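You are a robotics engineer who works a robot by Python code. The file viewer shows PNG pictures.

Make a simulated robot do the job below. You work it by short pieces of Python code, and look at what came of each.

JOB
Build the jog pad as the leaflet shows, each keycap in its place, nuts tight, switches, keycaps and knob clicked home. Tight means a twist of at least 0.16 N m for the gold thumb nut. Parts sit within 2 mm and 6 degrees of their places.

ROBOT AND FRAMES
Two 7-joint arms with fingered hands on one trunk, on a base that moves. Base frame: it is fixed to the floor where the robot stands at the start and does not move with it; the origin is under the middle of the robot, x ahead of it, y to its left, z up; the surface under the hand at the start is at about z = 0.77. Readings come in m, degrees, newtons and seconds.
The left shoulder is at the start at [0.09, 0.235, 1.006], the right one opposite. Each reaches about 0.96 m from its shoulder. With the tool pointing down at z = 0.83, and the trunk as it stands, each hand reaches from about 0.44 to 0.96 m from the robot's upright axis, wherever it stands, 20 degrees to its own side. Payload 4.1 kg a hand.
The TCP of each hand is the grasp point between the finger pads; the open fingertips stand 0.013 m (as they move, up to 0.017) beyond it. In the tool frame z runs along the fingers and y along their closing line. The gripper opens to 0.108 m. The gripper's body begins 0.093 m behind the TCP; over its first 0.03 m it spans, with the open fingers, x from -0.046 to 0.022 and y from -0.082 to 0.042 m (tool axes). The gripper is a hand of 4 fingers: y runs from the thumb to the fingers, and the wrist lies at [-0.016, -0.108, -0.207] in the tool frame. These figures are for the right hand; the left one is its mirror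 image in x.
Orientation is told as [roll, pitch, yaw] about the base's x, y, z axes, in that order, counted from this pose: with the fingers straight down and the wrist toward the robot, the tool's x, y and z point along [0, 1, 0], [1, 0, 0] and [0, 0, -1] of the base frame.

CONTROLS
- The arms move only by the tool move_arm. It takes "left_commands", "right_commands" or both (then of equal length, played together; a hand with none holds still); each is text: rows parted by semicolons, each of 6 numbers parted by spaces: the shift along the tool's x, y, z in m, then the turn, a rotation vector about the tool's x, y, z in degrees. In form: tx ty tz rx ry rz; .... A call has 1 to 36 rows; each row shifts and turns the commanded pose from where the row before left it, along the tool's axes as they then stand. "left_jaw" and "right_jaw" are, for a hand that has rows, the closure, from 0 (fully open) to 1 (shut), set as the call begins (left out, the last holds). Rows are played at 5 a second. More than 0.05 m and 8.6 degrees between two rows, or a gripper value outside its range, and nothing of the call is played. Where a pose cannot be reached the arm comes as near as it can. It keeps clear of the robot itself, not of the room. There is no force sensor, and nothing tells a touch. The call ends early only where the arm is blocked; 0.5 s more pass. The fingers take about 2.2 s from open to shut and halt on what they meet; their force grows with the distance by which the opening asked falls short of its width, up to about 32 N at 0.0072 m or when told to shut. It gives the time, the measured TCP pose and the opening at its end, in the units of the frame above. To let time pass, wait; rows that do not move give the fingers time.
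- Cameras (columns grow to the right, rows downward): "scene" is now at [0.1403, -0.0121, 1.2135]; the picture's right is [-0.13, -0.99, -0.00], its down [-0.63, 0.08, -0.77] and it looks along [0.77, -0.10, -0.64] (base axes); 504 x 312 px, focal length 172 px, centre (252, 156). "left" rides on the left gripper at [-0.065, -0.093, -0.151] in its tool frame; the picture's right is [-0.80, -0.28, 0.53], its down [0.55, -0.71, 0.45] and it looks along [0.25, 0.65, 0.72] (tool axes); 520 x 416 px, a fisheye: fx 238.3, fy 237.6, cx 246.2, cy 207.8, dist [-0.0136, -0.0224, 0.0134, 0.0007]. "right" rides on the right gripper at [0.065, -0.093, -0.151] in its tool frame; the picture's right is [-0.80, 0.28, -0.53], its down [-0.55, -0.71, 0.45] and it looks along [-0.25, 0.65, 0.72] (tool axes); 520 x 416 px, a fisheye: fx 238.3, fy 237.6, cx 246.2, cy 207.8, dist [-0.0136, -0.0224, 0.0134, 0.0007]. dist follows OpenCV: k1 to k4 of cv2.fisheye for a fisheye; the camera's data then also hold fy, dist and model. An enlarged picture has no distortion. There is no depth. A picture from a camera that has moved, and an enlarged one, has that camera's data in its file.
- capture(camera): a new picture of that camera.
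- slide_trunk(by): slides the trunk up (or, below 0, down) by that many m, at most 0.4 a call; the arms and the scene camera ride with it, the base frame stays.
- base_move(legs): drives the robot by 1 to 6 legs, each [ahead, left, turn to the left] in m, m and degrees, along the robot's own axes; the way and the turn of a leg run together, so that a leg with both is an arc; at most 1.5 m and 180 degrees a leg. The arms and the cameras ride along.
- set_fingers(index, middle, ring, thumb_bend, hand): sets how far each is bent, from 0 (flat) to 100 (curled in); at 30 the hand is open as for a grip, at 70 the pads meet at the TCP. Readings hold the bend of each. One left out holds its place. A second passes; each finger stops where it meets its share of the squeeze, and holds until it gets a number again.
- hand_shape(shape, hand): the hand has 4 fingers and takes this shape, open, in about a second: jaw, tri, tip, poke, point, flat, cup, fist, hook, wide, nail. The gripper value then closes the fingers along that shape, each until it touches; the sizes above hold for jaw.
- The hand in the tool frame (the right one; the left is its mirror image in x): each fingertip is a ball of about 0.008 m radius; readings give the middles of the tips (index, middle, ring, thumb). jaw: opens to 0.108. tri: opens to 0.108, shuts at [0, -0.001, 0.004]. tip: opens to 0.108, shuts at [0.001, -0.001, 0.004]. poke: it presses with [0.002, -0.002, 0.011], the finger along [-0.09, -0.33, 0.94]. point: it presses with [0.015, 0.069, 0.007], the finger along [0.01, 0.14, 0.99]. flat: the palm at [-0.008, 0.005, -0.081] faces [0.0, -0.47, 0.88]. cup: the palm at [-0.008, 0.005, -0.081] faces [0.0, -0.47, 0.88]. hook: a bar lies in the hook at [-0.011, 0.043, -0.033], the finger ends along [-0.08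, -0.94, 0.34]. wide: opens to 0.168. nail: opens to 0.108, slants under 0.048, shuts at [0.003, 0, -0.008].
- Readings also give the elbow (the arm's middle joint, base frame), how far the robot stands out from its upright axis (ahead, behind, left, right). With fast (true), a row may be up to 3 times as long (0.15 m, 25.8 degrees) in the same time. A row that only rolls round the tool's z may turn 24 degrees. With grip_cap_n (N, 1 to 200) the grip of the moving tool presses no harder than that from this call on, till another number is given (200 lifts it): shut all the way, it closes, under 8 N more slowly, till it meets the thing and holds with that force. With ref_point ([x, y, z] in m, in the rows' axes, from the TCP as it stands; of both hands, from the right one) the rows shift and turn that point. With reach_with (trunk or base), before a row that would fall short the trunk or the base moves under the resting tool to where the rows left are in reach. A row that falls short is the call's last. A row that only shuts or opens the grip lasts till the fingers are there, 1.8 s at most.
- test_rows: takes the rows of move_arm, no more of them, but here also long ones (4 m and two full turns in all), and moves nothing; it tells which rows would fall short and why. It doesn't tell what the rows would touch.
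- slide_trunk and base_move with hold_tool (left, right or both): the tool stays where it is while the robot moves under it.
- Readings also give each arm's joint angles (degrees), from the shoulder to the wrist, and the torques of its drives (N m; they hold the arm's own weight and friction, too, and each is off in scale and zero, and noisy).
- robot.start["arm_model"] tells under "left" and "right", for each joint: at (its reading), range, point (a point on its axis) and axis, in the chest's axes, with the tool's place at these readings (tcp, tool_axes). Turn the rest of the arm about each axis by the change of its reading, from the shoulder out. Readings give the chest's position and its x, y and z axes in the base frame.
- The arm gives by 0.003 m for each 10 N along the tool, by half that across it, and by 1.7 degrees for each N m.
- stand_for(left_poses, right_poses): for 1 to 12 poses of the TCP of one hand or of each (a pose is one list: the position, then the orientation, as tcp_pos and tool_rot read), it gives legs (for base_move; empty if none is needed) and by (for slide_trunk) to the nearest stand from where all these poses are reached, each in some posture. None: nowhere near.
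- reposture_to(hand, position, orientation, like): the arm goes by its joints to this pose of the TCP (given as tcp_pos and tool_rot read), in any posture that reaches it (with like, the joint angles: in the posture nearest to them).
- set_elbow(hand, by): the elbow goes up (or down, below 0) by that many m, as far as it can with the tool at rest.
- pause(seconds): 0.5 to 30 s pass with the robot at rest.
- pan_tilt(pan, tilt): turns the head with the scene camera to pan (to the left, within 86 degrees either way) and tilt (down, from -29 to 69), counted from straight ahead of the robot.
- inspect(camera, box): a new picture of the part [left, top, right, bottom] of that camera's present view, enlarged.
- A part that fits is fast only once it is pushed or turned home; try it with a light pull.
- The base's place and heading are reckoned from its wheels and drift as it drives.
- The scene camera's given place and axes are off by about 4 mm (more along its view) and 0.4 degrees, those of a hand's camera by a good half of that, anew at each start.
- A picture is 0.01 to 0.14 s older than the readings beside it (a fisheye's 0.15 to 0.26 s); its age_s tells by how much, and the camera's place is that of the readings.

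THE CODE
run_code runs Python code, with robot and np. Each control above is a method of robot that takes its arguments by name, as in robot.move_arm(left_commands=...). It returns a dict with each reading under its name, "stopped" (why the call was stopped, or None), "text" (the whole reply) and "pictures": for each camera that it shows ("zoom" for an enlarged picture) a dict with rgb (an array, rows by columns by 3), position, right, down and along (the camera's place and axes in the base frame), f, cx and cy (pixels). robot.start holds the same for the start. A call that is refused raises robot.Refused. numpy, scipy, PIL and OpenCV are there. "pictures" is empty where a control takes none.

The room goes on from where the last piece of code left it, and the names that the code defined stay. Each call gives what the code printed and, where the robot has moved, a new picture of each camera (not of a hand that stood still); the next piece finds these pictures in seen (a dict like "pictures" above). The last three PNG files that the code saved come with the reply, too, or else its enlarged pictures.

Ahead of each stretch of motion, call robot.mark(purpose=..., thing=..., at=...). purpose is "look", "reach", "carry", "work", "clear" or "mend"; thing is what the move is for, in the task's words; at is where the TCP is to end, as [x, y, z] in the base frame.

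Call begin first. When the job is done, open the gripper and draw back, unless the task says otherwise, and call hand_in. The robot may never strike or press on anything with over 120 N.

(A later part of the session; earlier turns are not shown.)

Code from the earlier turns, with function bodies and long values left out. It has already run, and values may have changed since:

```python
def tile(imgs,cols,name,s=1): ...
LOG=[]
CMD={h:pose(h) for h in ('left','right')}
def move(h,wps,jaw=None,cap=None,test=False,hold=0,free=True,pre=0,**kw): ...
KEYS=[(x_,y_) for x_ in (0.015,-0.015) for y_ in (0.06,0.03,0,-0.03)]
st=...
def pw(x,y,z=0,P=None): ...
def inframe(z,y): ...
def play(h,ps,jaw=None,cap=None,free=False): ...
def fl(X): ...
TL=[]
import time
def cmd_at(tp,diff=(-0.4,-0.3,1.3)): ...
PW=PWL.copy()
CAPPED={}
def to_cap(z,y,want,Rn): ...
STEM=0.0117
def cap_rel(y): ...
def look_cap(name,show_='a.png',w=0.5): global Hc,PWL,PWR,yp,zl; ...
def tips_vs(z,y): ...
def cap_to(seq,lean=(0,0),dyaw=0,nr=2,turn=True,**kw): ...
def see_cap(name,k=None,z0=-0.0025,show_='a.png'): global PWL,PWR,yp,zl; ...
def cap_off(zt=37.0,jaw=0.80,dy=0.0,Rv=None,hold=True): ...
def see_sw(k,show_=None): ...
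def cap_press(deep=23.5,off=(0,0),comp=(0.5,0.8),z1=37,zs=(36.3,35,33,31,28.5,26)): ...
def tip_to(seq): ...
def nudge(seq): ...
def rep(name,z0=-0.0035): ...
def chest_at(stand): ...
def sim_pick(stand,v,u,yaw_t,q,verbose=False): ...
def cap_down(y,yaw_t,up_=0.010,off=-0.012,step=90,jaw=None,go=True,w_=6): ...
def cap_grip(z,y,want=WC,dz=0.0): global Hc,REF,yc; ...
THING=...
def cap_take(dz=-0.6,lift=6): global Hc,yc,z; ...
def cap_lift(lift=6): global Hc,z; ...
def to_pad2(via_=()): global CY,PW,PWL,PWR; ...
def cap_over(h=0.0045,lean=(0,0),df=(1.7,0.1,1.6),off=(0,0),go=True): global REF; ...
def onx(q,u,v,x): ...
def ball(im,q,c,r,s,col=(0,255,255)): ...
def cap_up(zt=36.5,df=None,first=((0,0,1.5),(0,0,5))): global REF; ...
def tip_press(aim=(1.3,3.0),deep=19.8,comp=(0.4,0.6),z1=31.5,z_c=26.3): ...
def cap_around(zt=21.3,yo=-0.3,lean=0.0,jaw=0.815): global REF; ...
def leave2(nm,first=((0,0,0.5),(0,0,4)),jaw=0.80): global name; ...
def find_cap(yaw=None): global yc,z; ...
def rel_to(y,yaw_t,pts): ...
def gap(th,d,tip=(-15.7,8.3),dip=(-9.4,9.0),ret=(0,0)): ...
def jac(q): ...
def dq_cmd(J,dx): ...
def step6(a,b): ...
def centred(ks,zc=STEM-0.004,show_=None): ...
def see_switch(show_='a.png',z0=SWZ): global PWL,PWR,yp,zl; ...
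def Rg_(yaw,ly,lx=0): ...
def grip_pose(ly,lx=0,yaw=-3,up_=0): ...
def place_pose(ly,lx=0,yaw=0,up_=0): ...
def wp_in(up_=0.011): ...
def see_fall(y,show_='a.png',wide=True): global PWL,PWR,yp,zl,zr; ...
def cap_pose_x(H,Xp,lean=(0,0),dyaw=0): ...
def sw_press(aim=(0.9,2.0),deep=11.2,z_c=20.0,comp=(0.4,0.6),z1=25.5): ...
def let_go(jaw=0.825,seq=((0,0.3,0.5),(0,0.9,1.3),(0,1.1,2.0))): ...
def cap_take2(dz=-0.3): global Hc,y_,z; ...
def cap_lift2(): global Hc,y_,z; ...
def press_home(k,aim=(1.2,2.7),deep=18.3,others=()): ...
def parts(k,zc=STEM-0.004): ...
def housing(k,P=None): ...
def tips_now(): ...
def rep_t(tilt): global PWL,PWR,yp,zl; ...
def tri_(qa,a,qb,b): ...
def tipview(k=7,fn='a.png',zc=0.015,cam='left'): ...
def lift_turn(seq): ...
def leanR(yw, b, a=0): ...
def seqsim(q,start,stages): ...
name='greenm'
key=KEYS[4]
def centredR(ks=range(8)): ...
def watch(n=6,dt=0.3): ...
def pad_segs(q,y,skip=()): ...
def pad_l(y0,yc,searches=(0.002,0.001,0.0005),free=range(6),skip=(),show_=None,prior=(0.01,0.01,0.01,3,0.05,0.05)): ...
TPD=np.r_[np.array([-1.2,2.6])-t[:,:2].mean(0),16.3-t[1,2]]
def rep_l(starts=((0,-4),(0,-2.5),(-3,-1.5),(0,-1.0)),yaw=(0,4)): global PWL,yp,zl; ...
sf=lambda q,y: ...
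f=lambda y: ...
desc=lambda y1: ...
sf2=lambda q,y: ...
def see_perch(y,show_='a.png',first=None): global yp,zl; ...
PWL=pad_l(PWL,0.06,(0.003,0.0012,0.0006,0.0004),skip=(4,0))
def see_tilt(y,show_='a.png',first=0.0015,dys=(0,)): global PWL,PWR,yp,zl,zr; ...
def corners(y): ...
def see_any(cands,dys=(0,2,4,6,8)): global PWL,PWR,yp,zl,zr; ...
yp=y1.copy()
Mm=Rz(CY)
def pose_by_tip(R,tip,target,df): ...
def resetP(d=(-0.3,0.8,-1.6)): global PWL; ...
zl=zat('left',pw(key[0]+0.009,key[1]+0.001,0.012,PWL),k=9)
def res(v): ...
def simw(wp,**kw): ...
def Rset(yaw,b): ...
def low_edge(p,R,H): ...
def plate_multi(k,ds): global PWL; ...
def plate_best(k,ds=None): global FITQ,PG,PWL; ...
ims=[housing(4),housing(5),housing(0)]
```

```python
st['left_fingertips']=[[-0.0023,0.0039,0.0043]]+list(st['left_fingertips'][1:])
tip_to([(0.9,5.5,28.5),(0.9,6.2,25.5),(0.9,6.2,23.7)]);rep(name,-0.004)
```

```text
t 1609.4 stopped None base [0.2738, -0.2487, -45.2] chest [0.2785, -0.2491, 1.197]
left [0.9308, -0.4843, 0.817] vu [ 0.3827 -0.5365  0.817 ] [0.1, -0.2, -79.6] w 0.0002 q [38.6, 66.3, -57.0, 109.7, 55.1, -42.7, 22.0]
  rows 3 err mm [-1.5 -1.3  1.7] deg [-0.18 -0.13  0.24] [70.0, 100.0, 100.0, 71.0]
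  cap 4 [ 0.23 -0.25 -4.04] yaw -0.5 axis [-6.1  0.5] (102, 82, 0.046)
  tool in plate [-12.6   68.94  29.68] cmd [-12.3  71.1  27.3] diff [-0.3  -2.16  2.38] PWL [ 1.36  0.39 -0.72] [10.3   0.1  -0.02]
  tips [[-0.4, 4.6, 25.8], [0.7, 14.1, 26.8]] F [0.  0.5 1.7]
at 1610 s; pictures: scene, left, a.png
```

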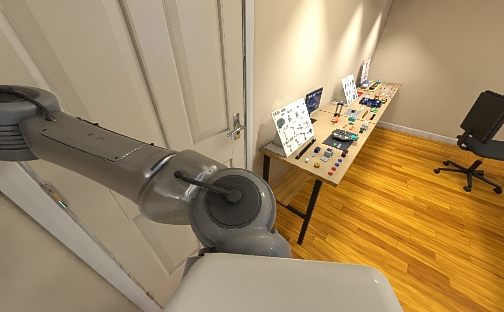

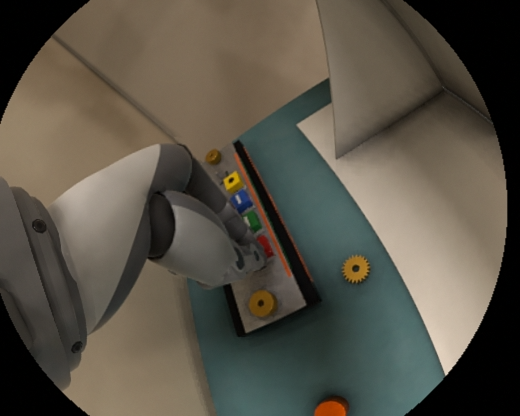

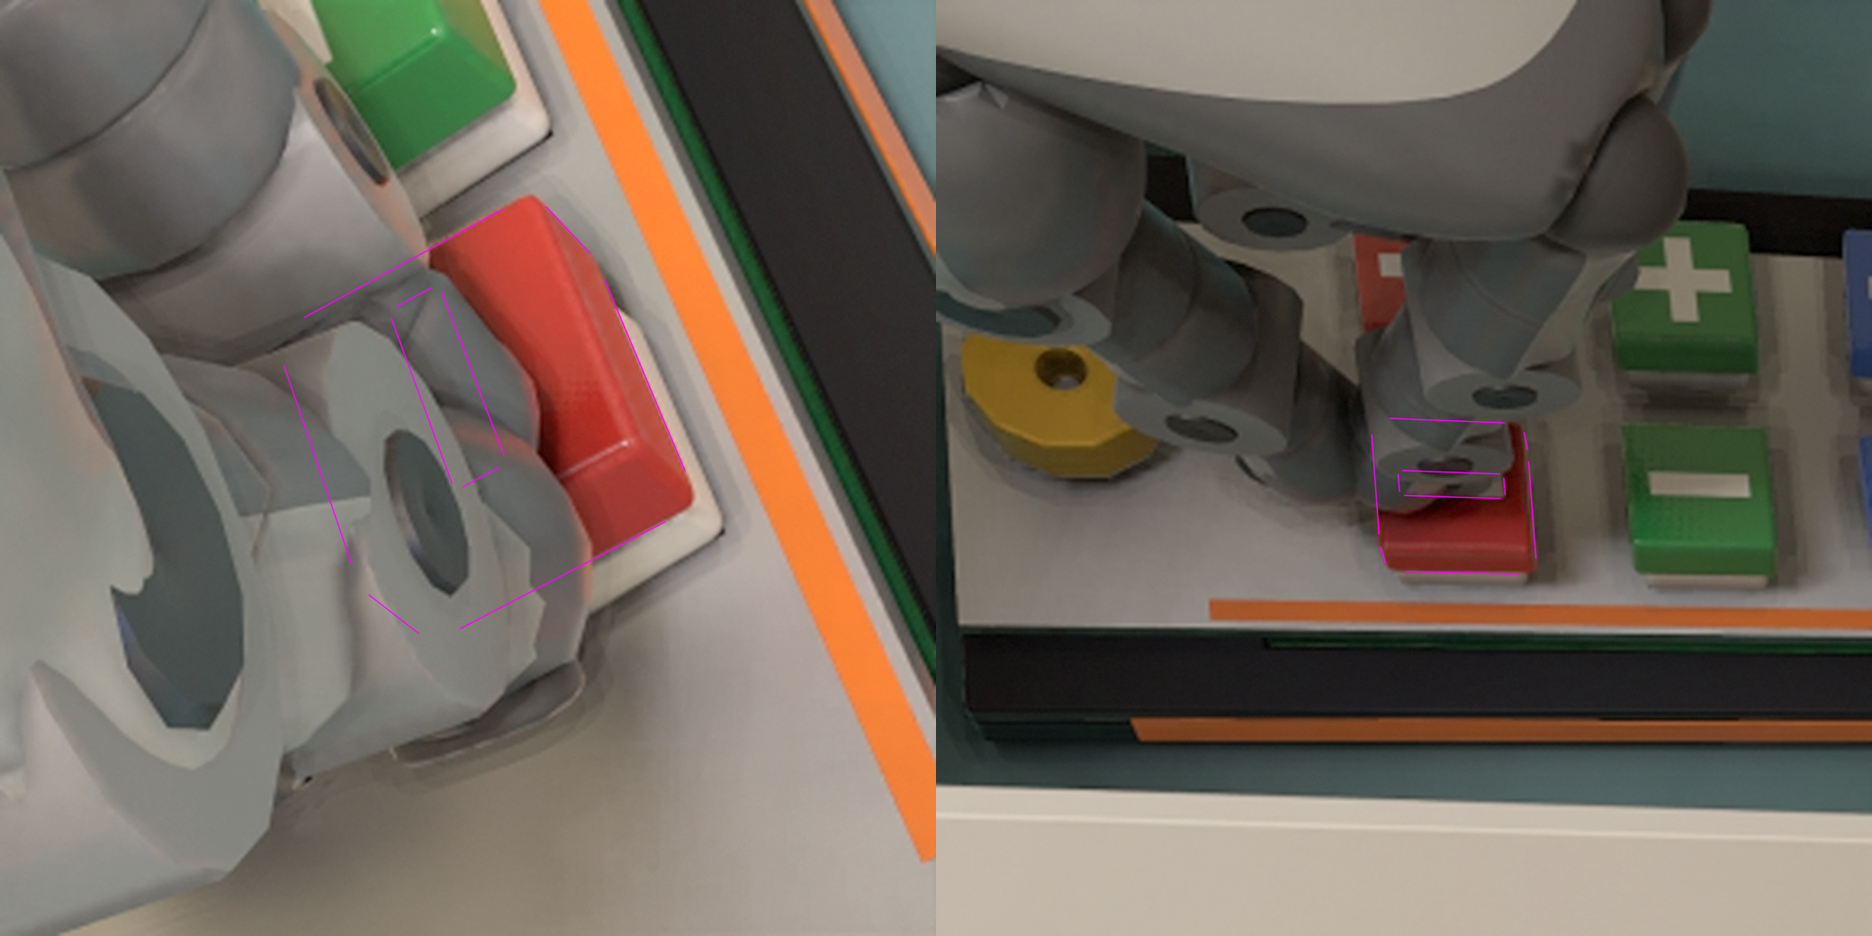

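```python
K=np.r_[key,0]*1000
for i,t in enumerate(TL):
    yw=np.degrees(np.arctan2(t['Rp'][1,1],t['Rp'][0,1]))
    if yw<-130 and t['tp'][2]<26:
        kk=min(KEYS,key=lambda k:np.linalg.norm(np.array(k)-t['yp'][:2]));c=Mm.T@(t['cmd']-PW[:3])*1000
        print(i,KEYS.index(kk),'yaw %.1f'%yw,'tp',np.round(t['tp']-np.r_[kk,0]*1000,1),'diff',np.round(t['tp']*1000-c if abs(t['tp'][2])<1 else t['tp']-c,1),'cmd',np.round(c-np.r_[kk,0]*1000,1),np.round(t['tp']*1000-np.r_[kk,0]*1000,1),'cap',np.round((t['yp'][:3]-[*kk,STEM])*1000,2),np.round(t['yp'][3:],1))
Rd=Rg_(-143,10,-10.5);p0,R0=CMD['left'];df=np.array([0,-1.5,1.2]);pg=cmd_at(K+TPD+[0,0,9],df)
wp=[(p0+[0,0,0.009],R0),(pg+[0,0,0.009],Rd),(pg,Rd)];t,o=simw(wp+[(pg-[0,0,0.009],Rd)],v=0.015,w=6.5,blend=0.004);print(t)
```

```text
182 6 yaw -137.1 tp [15.  0.  0.] diff [ 0.6 -1.6  2.5] cmd [-2.6  1.7 28.1] [-2.   0.1 30.6] cap [-0.2   0.13 -4.26] [-2.6 -0.2 -0.1]
183 6 yaw -137.1 tp [15.  0.  0.] diff [ 0.6 -1.7  2.4] cmd [-2.6  1.7 28.1] [-2.   0.1 30.5] cap [-0.2   0.04 -4.42] [-2.5 -0.2  0.1]
184 6 yaw -138.1 tp [15.  0.  0.] diff [ 0.7 -1.8  4.4] cmd [-2.3  2.3 20.9] [-1.6  0.6 25.3] cap [ 0.11  0.2  -4.5 ] [-0.1 -1.8  0.8]
185 6 yaw -138.0 tp [15.  0.  0.] diff [ 0.3 -1.8  3.3] cmd [-2.4  3.2 15.1] [-2.1  1.4 18.4] cap [-0.36 -0.08 -4.1 ] [-0.1  0.7  0.4]
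186 6 yaw -138.0 tp [15.  0.  0.] diff [ 1.  -1.   2.7] cmd [-2.4  3.2 15.1] [-1.5  2.2 17.8] cap [ 0.08  0.05 -4.2 ] [6.  1.6 2.7]
187 6 yaw -142.8 tp [15.  0.  0.] diff [ 0.3 -0.8  2.6] cmd [-2.2  3.4 17.6] [-2.   2.6 20.2] cap [-0.06 -0.11 -2.73] [ 6.7 -0.7  4.4]
188 6 yaw -145.8 tp [15.  0.  0.] diff [ 0.3 -0.3  2.1] cmd [-2.1  3.5 18.8] [-1.7  3.1 20.9] cap [-0.63 -1.51 -4.13] [4.2 0.1 3.2]
189 6 yaw -145.8 tp [15.  0.  0.] diff [ 0.3 -0.3  2.2] cmd [-2.1  3.5 18.8] [-1.8  3.1 21. ] cap [-0.31  0.13 -2.29] [ 3.9 -0.5  5.4]
190 6 yaw -146.4 tp [15.  0.  0.] diff [-0.2 -0.4  1.3] cmd [-1.9  3.5 20. ] [-2.2  3.1 21.3] cap [-0.3   0.24 -1.87] [ 4.9 -0.6  5.8]
191 6 yaw -146.5 tp [15.  0.  0.] diff [-0.5 -0.6  1.3] cmd [-1.9  3.5 20.8] [-2.4  2.9 22.1] cap [ 0.07  0.51 -1.61] [ 4.4 -5.2  7.3]
192 6 yaw -146.5 tp [15.  0.  0.] diff [-1.5 -1.   1.7] cmd [-0.4  4.5 20.8] [-1.9  3.4 22.5] cap [ 0.14  0.34 -1.7 ] [ 4.2 -5.   6.3]
222 4 yaw -142.5 tp [ 15.  -59.9   0. ] diff [-0.5 -0.7  0.8] cmd [-1.8  5.5 27. ] [-2.4  4.8 27.8] cap [ 0.01 -0.34 -6.  ] [ 0.5 -0.2 -2.9]
223 4 yaw -142.5 tp [ 15.  -59.9   0. ] diff [-0.5 -0.7  0.8] cmd [-1.8  5.5 27. ] [-2.4  4.8 27.8] cap [ 0.   -0.62 -6.27] [ 0.5 -0.2 -3.3]
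224 4 yaw -142.4 tp [ 15.  -59.9   0. ] diff [-0.3 -0.1  1.2] cmd [-1.8  5.5 17.2] [-2.1  5.3 18.4] cap [ 0.12  1.78 -3.98] [ 0.4 -0.3  0.2]
225 4 yaw -142.4 tp [ 15.  -59.9   0. ] diff [-0.4 -1.6  1.1] cmd [-1.8  5.5 17.2] [-2.2  3.9 18.3] cap [ 0.11  0.35 -4.06] [ 0.4 -0.6  0.3]
226 4 yaw -142.4 tp [ 15.  -59.9   0. ] diff [-0.4 -1.4  0. ] cmd [-1.8  5.5 17.2] [-2.2  4.1 17.2] cap [ 0.12 -0.02 -4.08] [ 4.6 -1.5  3.6]
227 4 yaw -146.5 tp [ 15.  -59.9   0. ] diff [-0.9 -1.4 -0.4] cmd [-1.5  5.7 20.1] [-2.4  4.2 19.6] cap [-0.16 -0.31 -1.93] [ 1.5 -1.2  2.7]
228 4 yaw -147.7 tp [ 15.  -59.9   0. ] diff [-2.2 -1.4  0. ] cmd [-1.2  5.7 20.9] [-3.4  4.3 20.9] cap [-2.06  0.01 -1.63] [-0.2  5.4 34.7]
229 4 yaw -147.7 tp [ 15.  -59.9   0. ] diff [-2.2 -1.4  0. ] cmd [-1.2  5.7 20.9] [-3.4  4.3 20.9] cap [-0.73 -2.52 -0.85] [ 6.  -1.1 16.5]
230 4 yaw -142.9 tp [ 15.  -59.9   0. ] diff [-0.4 -0.2  0.4] cmd [-0.6  1.7 21.9] [-1.   1.5 22.3] cap [-0.43 -1.76 -1.14] [ 7.3 -0.8 16.8]
231 4 yaw -142.8 tp [ 15.  -59.9   0. ] diff [0.8 0.3 1.3] cmd [-2.3  1.2 21.2] [-1.5  1.5 22.5] cap [-0.46 -1.56 -0.77] [ 7.3 -0.8 16.7]
232 4 yaw -142.8 tp [ 15.  -59.9   0. ] diff [0.2 1.1 0.1] cmd [-2.8  1.  21.2] [-2.6  2.1 21.3] cap [ 0.23 -4.17 -4.09] [ 1.  -0.8 22.1]
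rows 13 worst (0.029, 'back', 1, 10) end [ 49  65 -63 101  96 -44 -58]
at 1610 s; pictures: none, as the robot has not moved
```

```python
df=np.array([-0.5,-0.9,1.0]);pg=cmd_at(K+TPD+[0,0,8],df);wp=[(p0+[0,0,0.009],R0),(pg+[0,0,0.008],Rd),(pg,Rd)]
robot.mark(purpose='mend',thing=THING[name],at=fl(pg-[0,0,0.008]))
play('left',[(p0+[0,0,0.004],R0),(p0+[0,0,0.008],R0)]);p0,R0=CMD['left'];move('left',[(pg+[0,0,0.008],Rd),(pg,Rd)],v=0.015,w=6.5,blend=0.004,free=False,jaw=0.765,cap=5);REF=[LOG[-1]];rep(name,-0.004);housing(4);housing(5)
```

```text
t 1610.4 stopped None base [0.2738, -0.2487, -45.2] chest [0.2788, -0.2492, 1.1969]
left [0.932, -0.4836, 0.8233] vu [ 0.384  -0.536   0.8233] [0.1, -0.1, -79.6] w 0.0002 q [39.0, 66.9, -56.8, 110.4, 55.8, -43.2, 22.1]
  rows 2 err mm [-0.3 -0.6 -0. ] deg [-0.08 -0.12  0.24] [70.0, 100.0, 100.0, 71.0]
t 1613.0 stopped None base [0.2738, -0.2487, -45.2] chest [0.2813, -0.25, 1.1977]
left [0.9288, -0.4926, 0.8133] vu [ 0.3796 -0.5444  0.8133] [13.8, 1.9, -132.6] w 0.027 q [49.2, 66.2, -62.4, 101.4, 96.7, -44.7, -58.3]
  rows 11 err mm [ 0.1 -1.9  0.8] deg [-0.15  0.43 -0.03] [61.0, 93.0, 95.0, 60.0]
  cap 4 [ 0.14 -0.17 -4.52] yaw -0.1 axis [-0.2  0.1] (94, 83, 0.02)
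  tool in plate [-17.51  62.47  26.52] cmd [-17.12  64.18  24.48] diff [-0.39 -1.71  2.04] PWL [ 1.07  1.02 -1.05] [10.37  0.   -0.01]
  tips [[-17.6, -10.6, 22.2], [14.9, 13.9, 25.0]] F [0. 0. 0.]
4 housing [0.21 0.19] (19, 15, 0.014)
Traceback (most recent call last):
  File "code836", line 3, in <module>
    play('left',[(p0+[0,0,0.004],R0),(p0+[0,0,0.008],R0)]);p0,R0=CMD['left'];move('left',[(pg+[0,0,0.008],Rd),(pg,Rd)],v=0.015,w=6.5,blend=0.004,free=False,jaw=0.765,cap=5);REF=[LOG[-1]];rep(name,-0.004);housing(4);housing(5)
                                                                                                                                                                                                                       ~~~~~~~^^^
  File "code664", line 5, in housing
    y=sfit([q],y0,sf_,free=(0,1),searches=(0.0006,0.0004,0.0003),show_='keep');print(k,'housing',np.round((y[:2]-kk)*1000,2),FITQ);return FITIM[0]
  File "code471", line 29, in sfit
    s_=least_squares(f,y[free],loss='cauchy',f_scale=max(0.07,sr*200),x_scale=np.array([1e-3]*3+[1]*3)[free]);y[free]=s_.x
  File "code471", line 28, in f
    return np.concatenate(o)
           ~~~~~~~~~~~~~~^^^
ValueError: need at least one array to concatenate
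at 1613 s; pictures: scene, left, a.png
```

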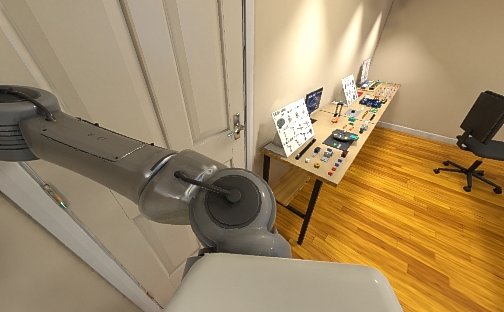

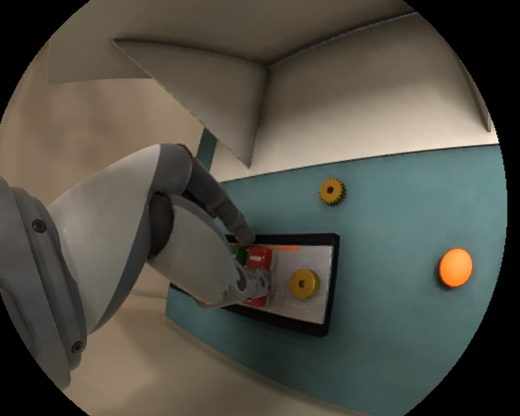

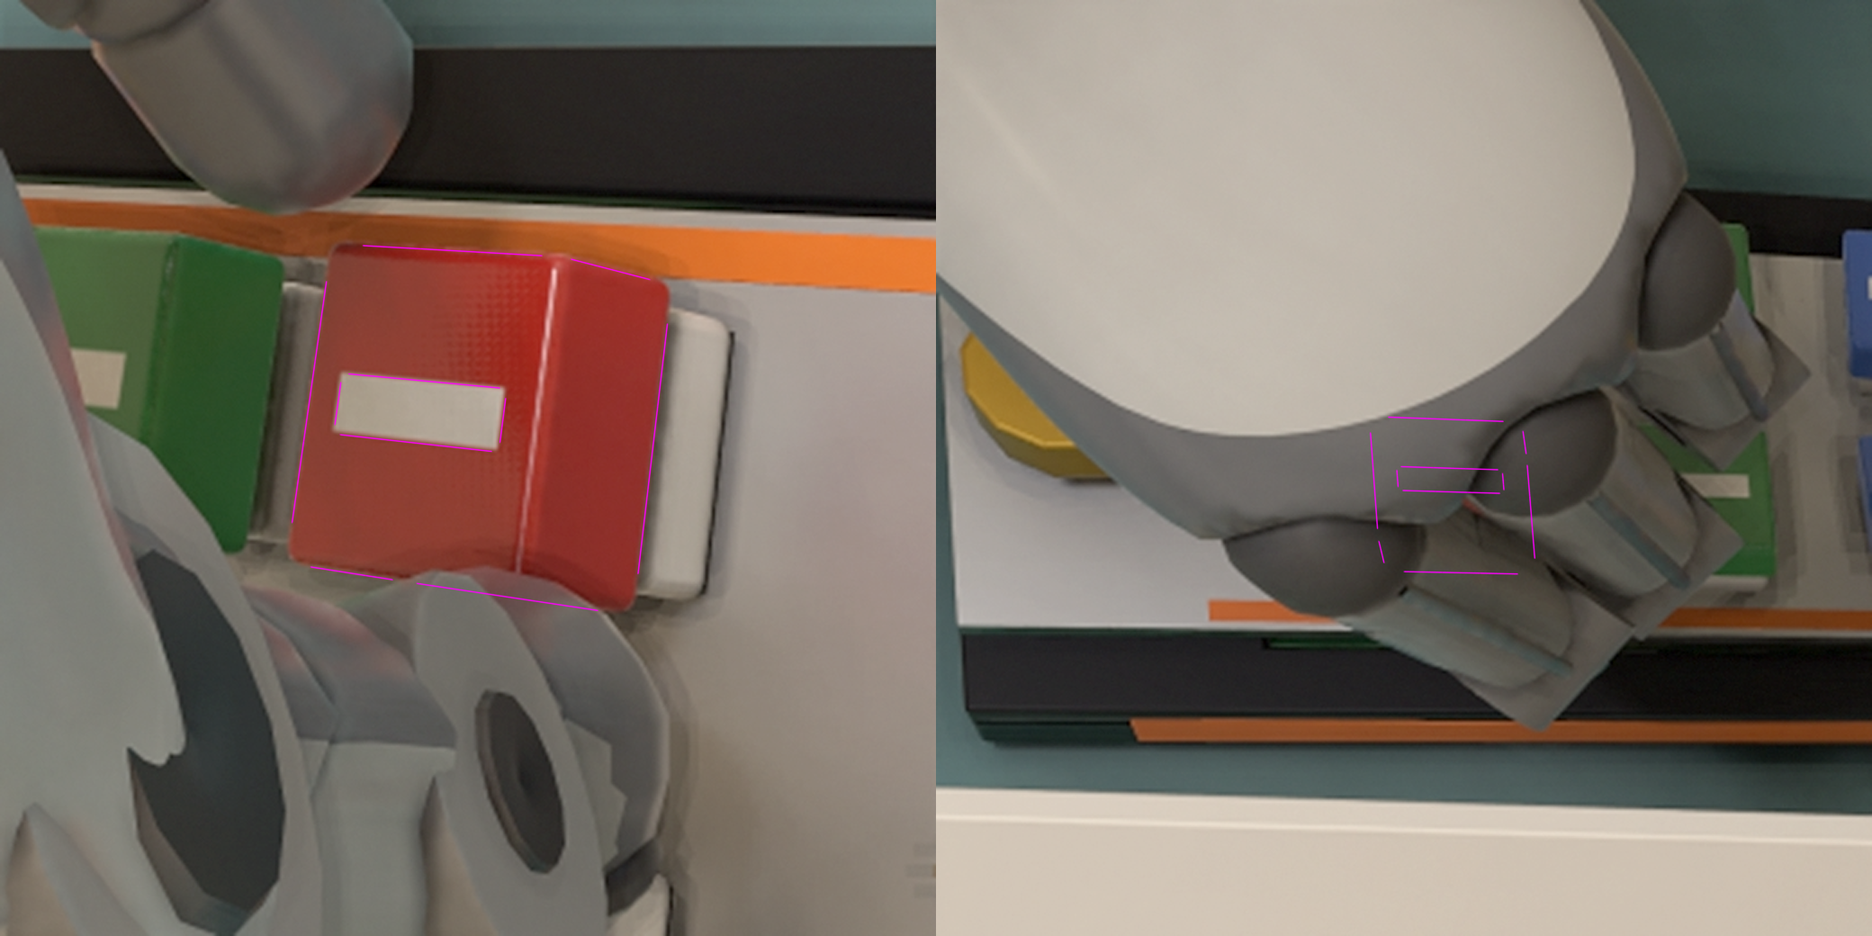

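```python
def to_tool(tgt,fr=(0.45,0.85,1,1)):
    d=np.array(tgt,float)-(TL[-1]['tp']*1000-K);return nudge([np.r_[d[:2]*min(1,f*1.8),d[2]*f] for f in fr])
to_tool((-2.5,3.3,16.9));rep(name,-0.004)
```

```text
t 1613.9 stopped None base [0.2738, -0.2487, -45.2] chest [0.2812, -0.25, 1.1977]
left [0.9284, -0.4908, 0.8022] vu [ 0.3795 -0.5426  0.8022] [13.8, 1.9, -132.6] w 0.027 q [48.4, 65.5, -62.6, 100.6, 96.3, -44.2, -58.8]
  rows 4 err mm [-0.2 -0.9 -0.7] deg [-0.15  0.43 -0.03] [61.0, 93.0, 95.0, 60.0]
  cap 4 [ 0.1  -0.04 -4.27] yaw 0.0 axis [-0.7  0.1] (93, 87, 0.037)
  tool in plate [-17.77  63.17  16.88] cmd [-17.11  65.01  14.86] diff [-0.66 -1.84  2.02] PWL [ 0.66  0.6  -2.59] [10.27 -0.02 -0.01]
  tips [[-17.9, -9.9, 12.5], [14.6, 14.6, 15.3]] F [ 0.1 -0.8 -0.3]
at 1614 s; pictures: scene, left, a.png
```

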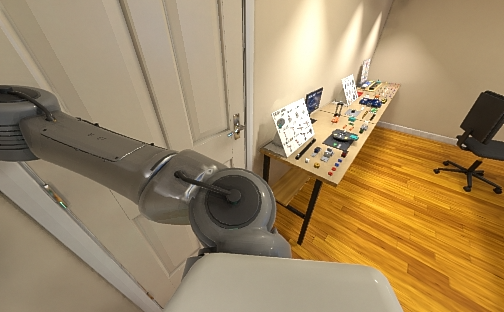

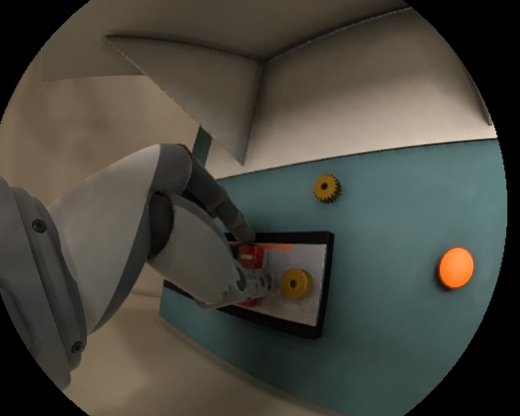

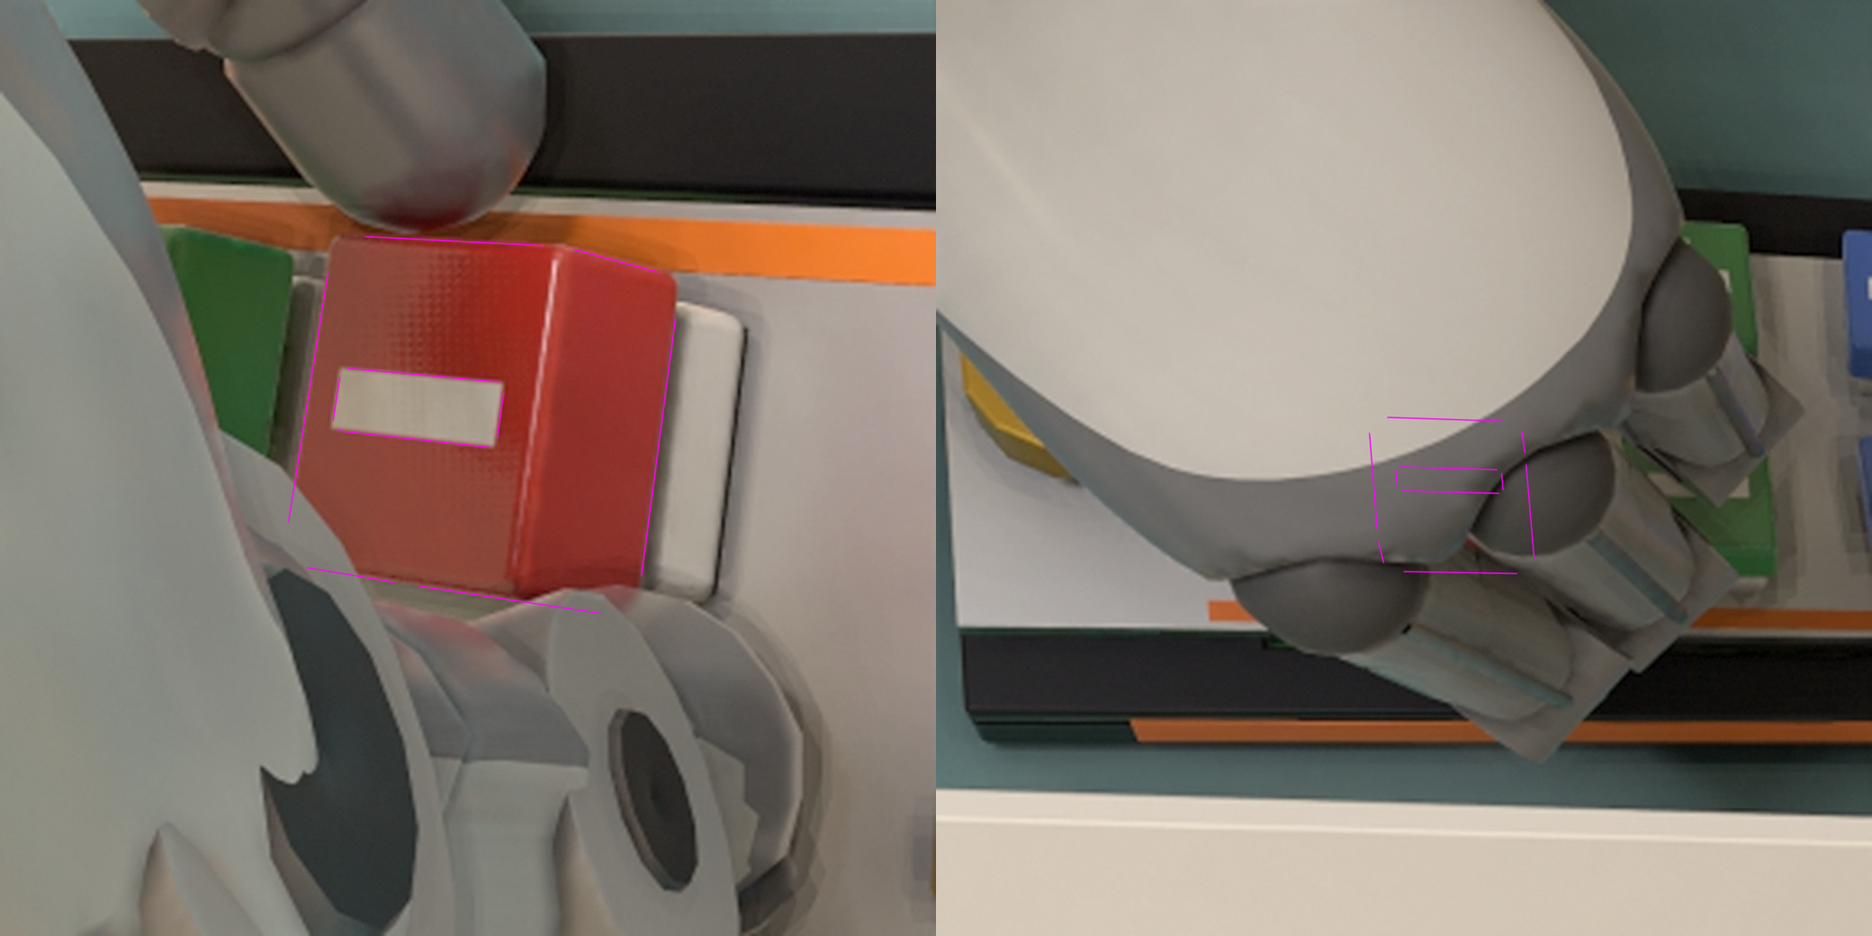

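```python
p0,R0=CMD['left'];play('left',[(p0,R0)]*4,jaw=1.0,cap=3);rep(name,-0.004)
if abs(yp[3])<9 and abs(yp[4])<7 and abs(yp[5])<7:
    lift_turn([((0,0,1.2),-2),((0,0,2.6),-4),((0,0,3.4),-4.5)]);rep(name,-0.002)
```

```text
t 1615.2 stopped None base [0.2738, -0.2487, -45.2] chest [0.2811, -0.2499, 1.1977]
left [0.9284, -0.4907, 0.8027] vu [ 0.3795 -0.5425  0.8027] [13.8, 1.9, -132.6] w 0.0188 q [48.4, 65.5, -62.6, 100.6, 96.2, -44.2, -58.8]
  rows 4 err mm [-0.2 -0.8 -0.2] deg [-0.15  0.43 -0.03] [63.0, 96.0, 98.0, 62.0]
  cap 4 [ 0.38  0.78 -3.37] yaw 5.1 axis [-0.8 -5.5] (77, 73, 0.028)
  tool in plate [-17.73  63.36  16.14] cmd [-17.11  65.01  14.86] diff [-0.62 -1.66  1.28] PWL [ 0.69  0.57 -1.44] [10.25  0.01 -0.  ]
  tips [[-15.6, -6.5, 10.9], [11.9, 13.2, 14.2]] F [ 0.3 -0.6  1. ]
t 1616.1 stopped None base [0.2738, -0.2487, -45.2] chest [0.2811, -0.2498, 1.1977]
left [0.9289, -0.4904, 0.8072] vu [ 0.38   -0.5423  0.8072] [14.2, 1.8, -136.8] w 0.0186 q [48.7, 65.1, -61.4, 99.2, 100.1, -47.2, -65.5]
  rows 3 err mm [ 0.1 -0.8  0.9] deg [-0.48  0.24  0.25] [64.0, 97.0, 99.0, 62.0]
  cap 4 [ 0.28 -1.06 -2.01] yaw 2.1 axis [-2.8 -1.5] (78, 70, 0.029)
  tool in plate [-17.66  63.62  19.02] cmd [-16.9   65.25  18.26] diff [-0.76 -1.63  0.76] PWL [-0.8   0.64  0.08] [ 9.82  0.37 -0.01]
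  tips [[-15.0, -4.2, 14.6], [12.6, 12.4, 17.1]] F [ 0.6 -0.  -2.3]
at 1616 s; pictures: scene, left, a.png
```

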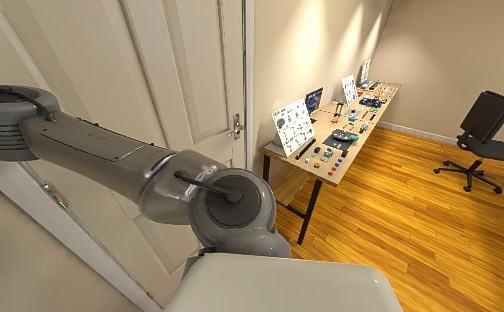

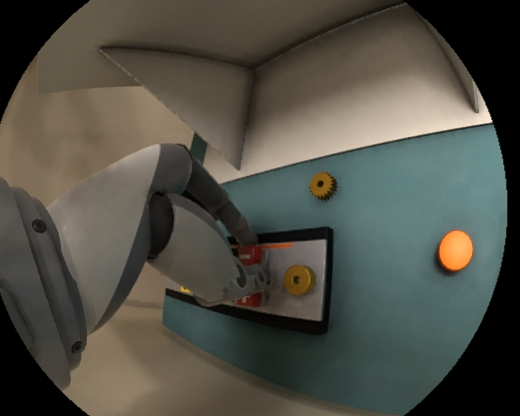

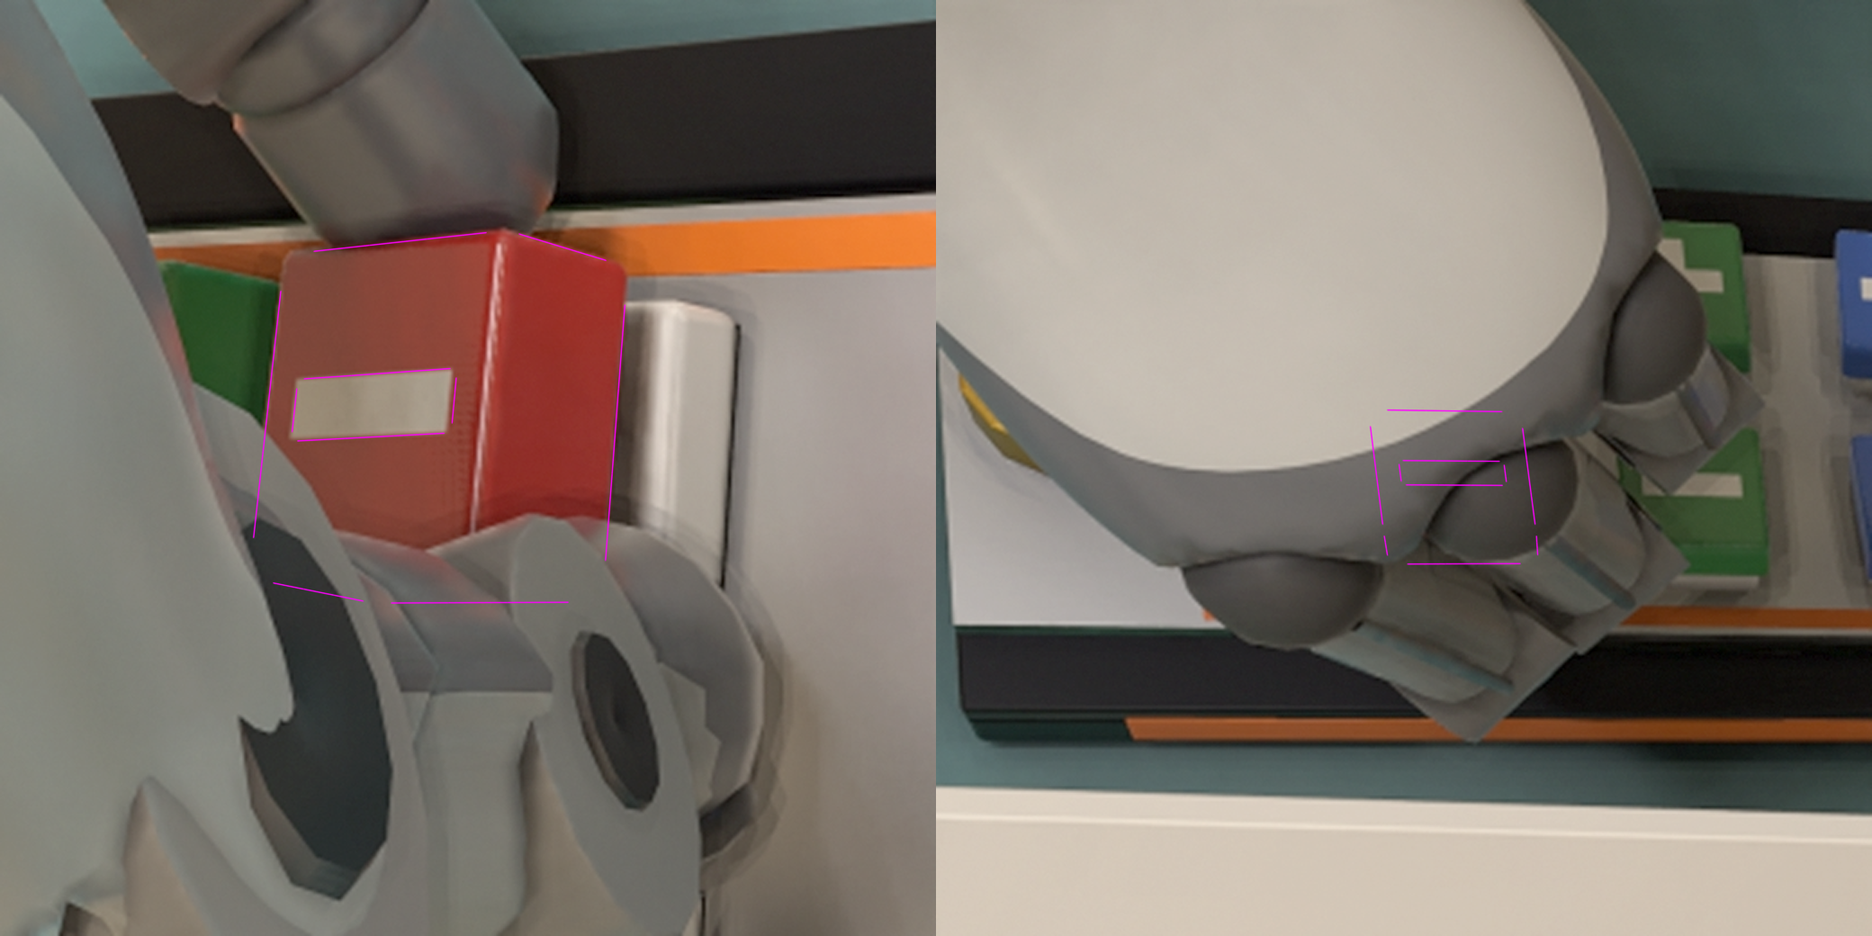

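```python
def zray():
    q=inframe(zl,PWL);a=q['position']-yp[:3];d=(yp[:3]-[*key,STEM]);t=-d[1]/a[1];print('  on the stem axis:',np.round((d+a*t)*1000,2))
zray();nudge([(0.1,0,-1.0),(0.2,0,-1.9),(0.2,0,-2.2)]);PG=np.array([0.3,0.6,-1.3]);rep(name,-0.0027);zray()
```

```text
on the stem axis: [ 0.41  0.   -0.89]
t 1617.0 stopped None base [0.2738, -0.2487, -45.2] chest [0.2809, -0.2496, 1.1977]
left [0.9282, -0.4908, 0.8045] vu [ 0.3793 -0.5426  0.8045] [14.1, 1.8, -136.8] w 0.0186 q [48.6, 64.9, -61.4, 98.9, 100.1, -47.2, -65.7]
  rows 3 err mm [-0.8 -1.2  0.4] deg [-0.4   0.31  0.25] [64.0, 97.0, 99.0, 62.0]
  cap 4 [ 0.52  0.12 -1.32] yaw 5.6 axis [-2.9 -2.9] (79, 71, 0.03)
  tool in plate [-17.91  63.92  18.23] cmd [-16.7   65.25  16.06] diff [-1.21 -1.33  2.17] PWL [ 1.89  0.74 -1.43] [10.24  0.    0.01]
  tips [[-15.4, -3.8, 13.9], [12.4, 12.6, 16.2]] F [1.8 0.  1.2]
  on the stem axis: [ 0.51  0.   -1.45]
at 1617 s; pictures: scene, a.png
```

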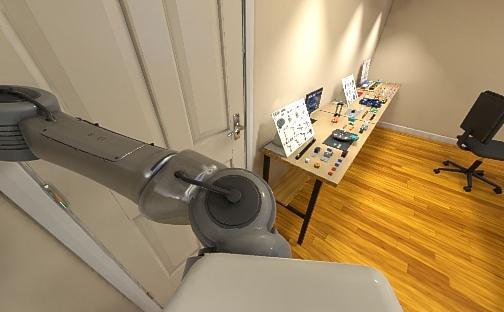

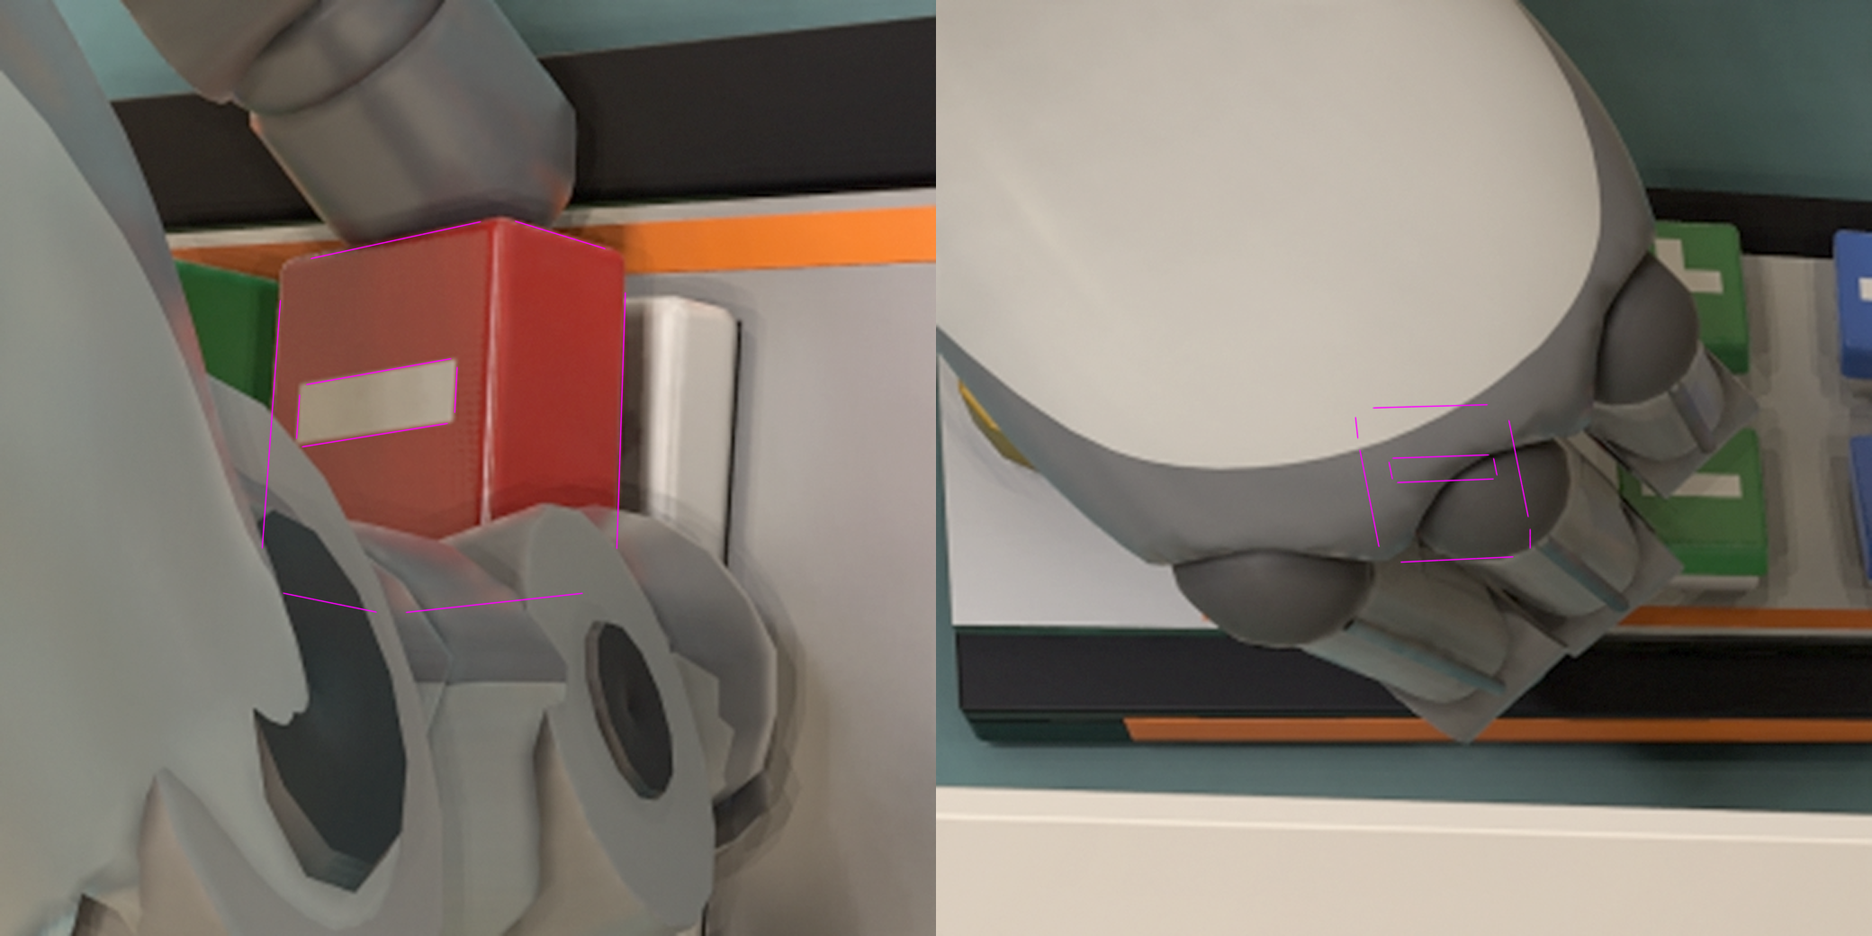

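```python
lift_turn([((0,0.1,-0.5),-2),((0,0.2,-1.2),-3.5),((0,0.2,-1.5),-3.5)]);rep(name,-0.0027);zray()
```

```text
t 1617.7 stopped None base [0.2738, -0.2487, -45.2] chest [0.2796, -0.2492, 1.1974]
left [0.9285, -0.4904, 0.8036] vu [ 0.3796 -0.5422  0.8036] [14.1, 2.3, -140.3] w 0.0187 q [48.8, 64.2, -60.7, 97.3, 102.4, -49.8, -70.5]
  rows 3 err mm [-0.6 -1.3  1. ] deg [-0.07 -0.05  0.25] [64.0, 97.0, 99.0, 62.0]
Traceback (most recent call last):
  File "code840", line 1, in <module>
    lift_turn([((0,0.1,-0.5),-2),((0,0.2,-1.2),-3.5),((0,0.2,-1.5),-3.5)]);rep(name,-0.0027);zray()
                                                                           ~~~^^^^^^^^^^^^^^
  File "code523", line 8, in rep
    time.sleep(0.25);see_cap(name,z0=z0);print('  tips',np.round(tipz()-np.r_[key,0]*1000,1).tolist(),'F',np.round(wrench6(REF,st)[0][:3],1))
                     ~~~~~~~^^^^^^^^^^^^
  File "code823", line 14, in plate_best
    PWL=best[1];FITQ=best[2];PG=best[3]
        ~~~~^^^
TypeError: 'NoneType' object is not subscriptable
at 1618 s; pictures: scene, left, 10598_zoom.png, 10599_zoom.png, 10600_zoom.png
```

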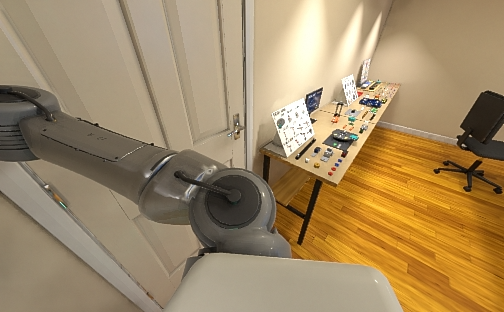

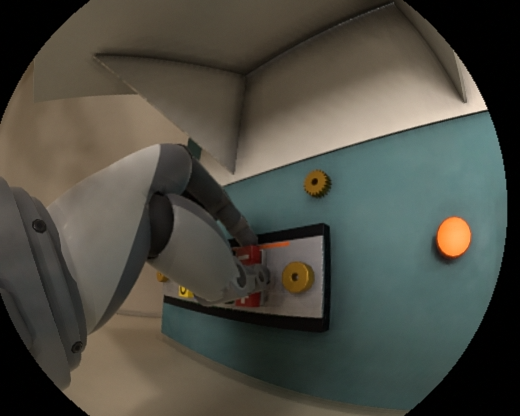

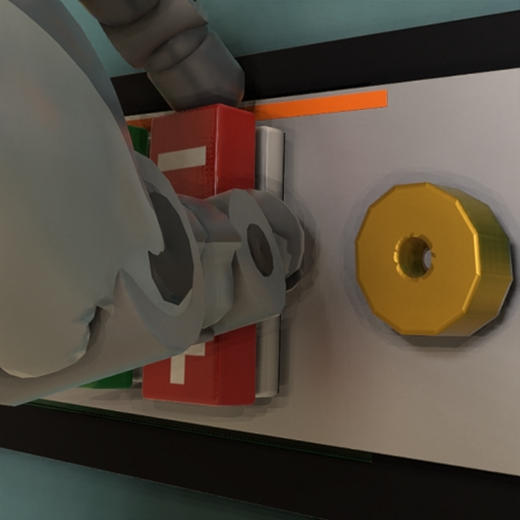

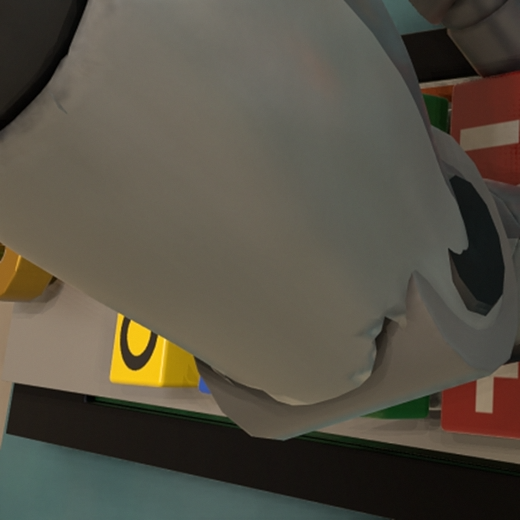

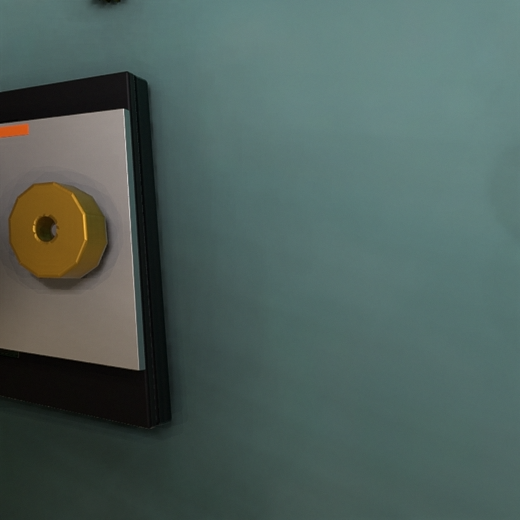

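```python
def plate_best(k,ds=None):
    global PWL,PG,FITQ
    best=None;c0=np.array([0.0,0.9,-1.5])
    for d in (PG-c0,(0,0,0),(1.2,0,0),(-1.2,0,0),(0,1.3,0),(0,-1.3,0),(1.2,1.3,0),(1.2,-1.3,0),(-1.2,1.3,0),(-1.2,-1.3,0),(2.4,0,0),(-2.4,0,0)):
        resetP(c0+d)
        try: P=pad_l(PWL.copy(),key[1],(0.0015,0.001,0.0006,0.0004),skip=(k,))
        except Exception as e: continue
        o=Mm.T@(P[:3]-PW[:3])*1000
        if np.abs(o-c0).max()>4.5 or abs(P[3]-10.28)>1.2: continue
        sc=FITQ[1]*(1-min(0.5,(abs(P[4])+abs(P[5]))*0.25))
        if best is None or sc>best[0]: best=(sc,P,FITQ,o)
        if FITQ[1]>0.955*FITQ[0] and FITQ[0]>400 and abs(P[4])+abs(P[5])<0.25 and abs(P[3]-10.28)<0.2: best=(sc,P,FITQ,o);break
    PWL=best[1];FITQ=best[2];PG=best[3];print('  plate',FITQ)
t_=time.time(); rep(name,-0.0027); zray(); print(time.time()-t_)
```

```text
plate (439, 428, 0.028)
  cap 4 [ 0.45  1.17 -1.43] yaw 3.2 axis [-2.1 -2.5] (79, 67, 0.044)
  tool in plate [-18.02  64.59  16.69] cmd [-16.46  65.65  14.56] diff [-1.56 -1.06  2.14] PWL [ 0.05 -0.17 -0.65] [9.7  0.02 0.07]
  tips [[-15.8, -2.5, 12.3], [11.6, 12.6, 14.9]] F [ 2.5 -0.5  1.4]
  on the stem axis: [ 0.24  0.   -2.67]
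122.47871613502502
at 1618 s; pictures: a.png
```

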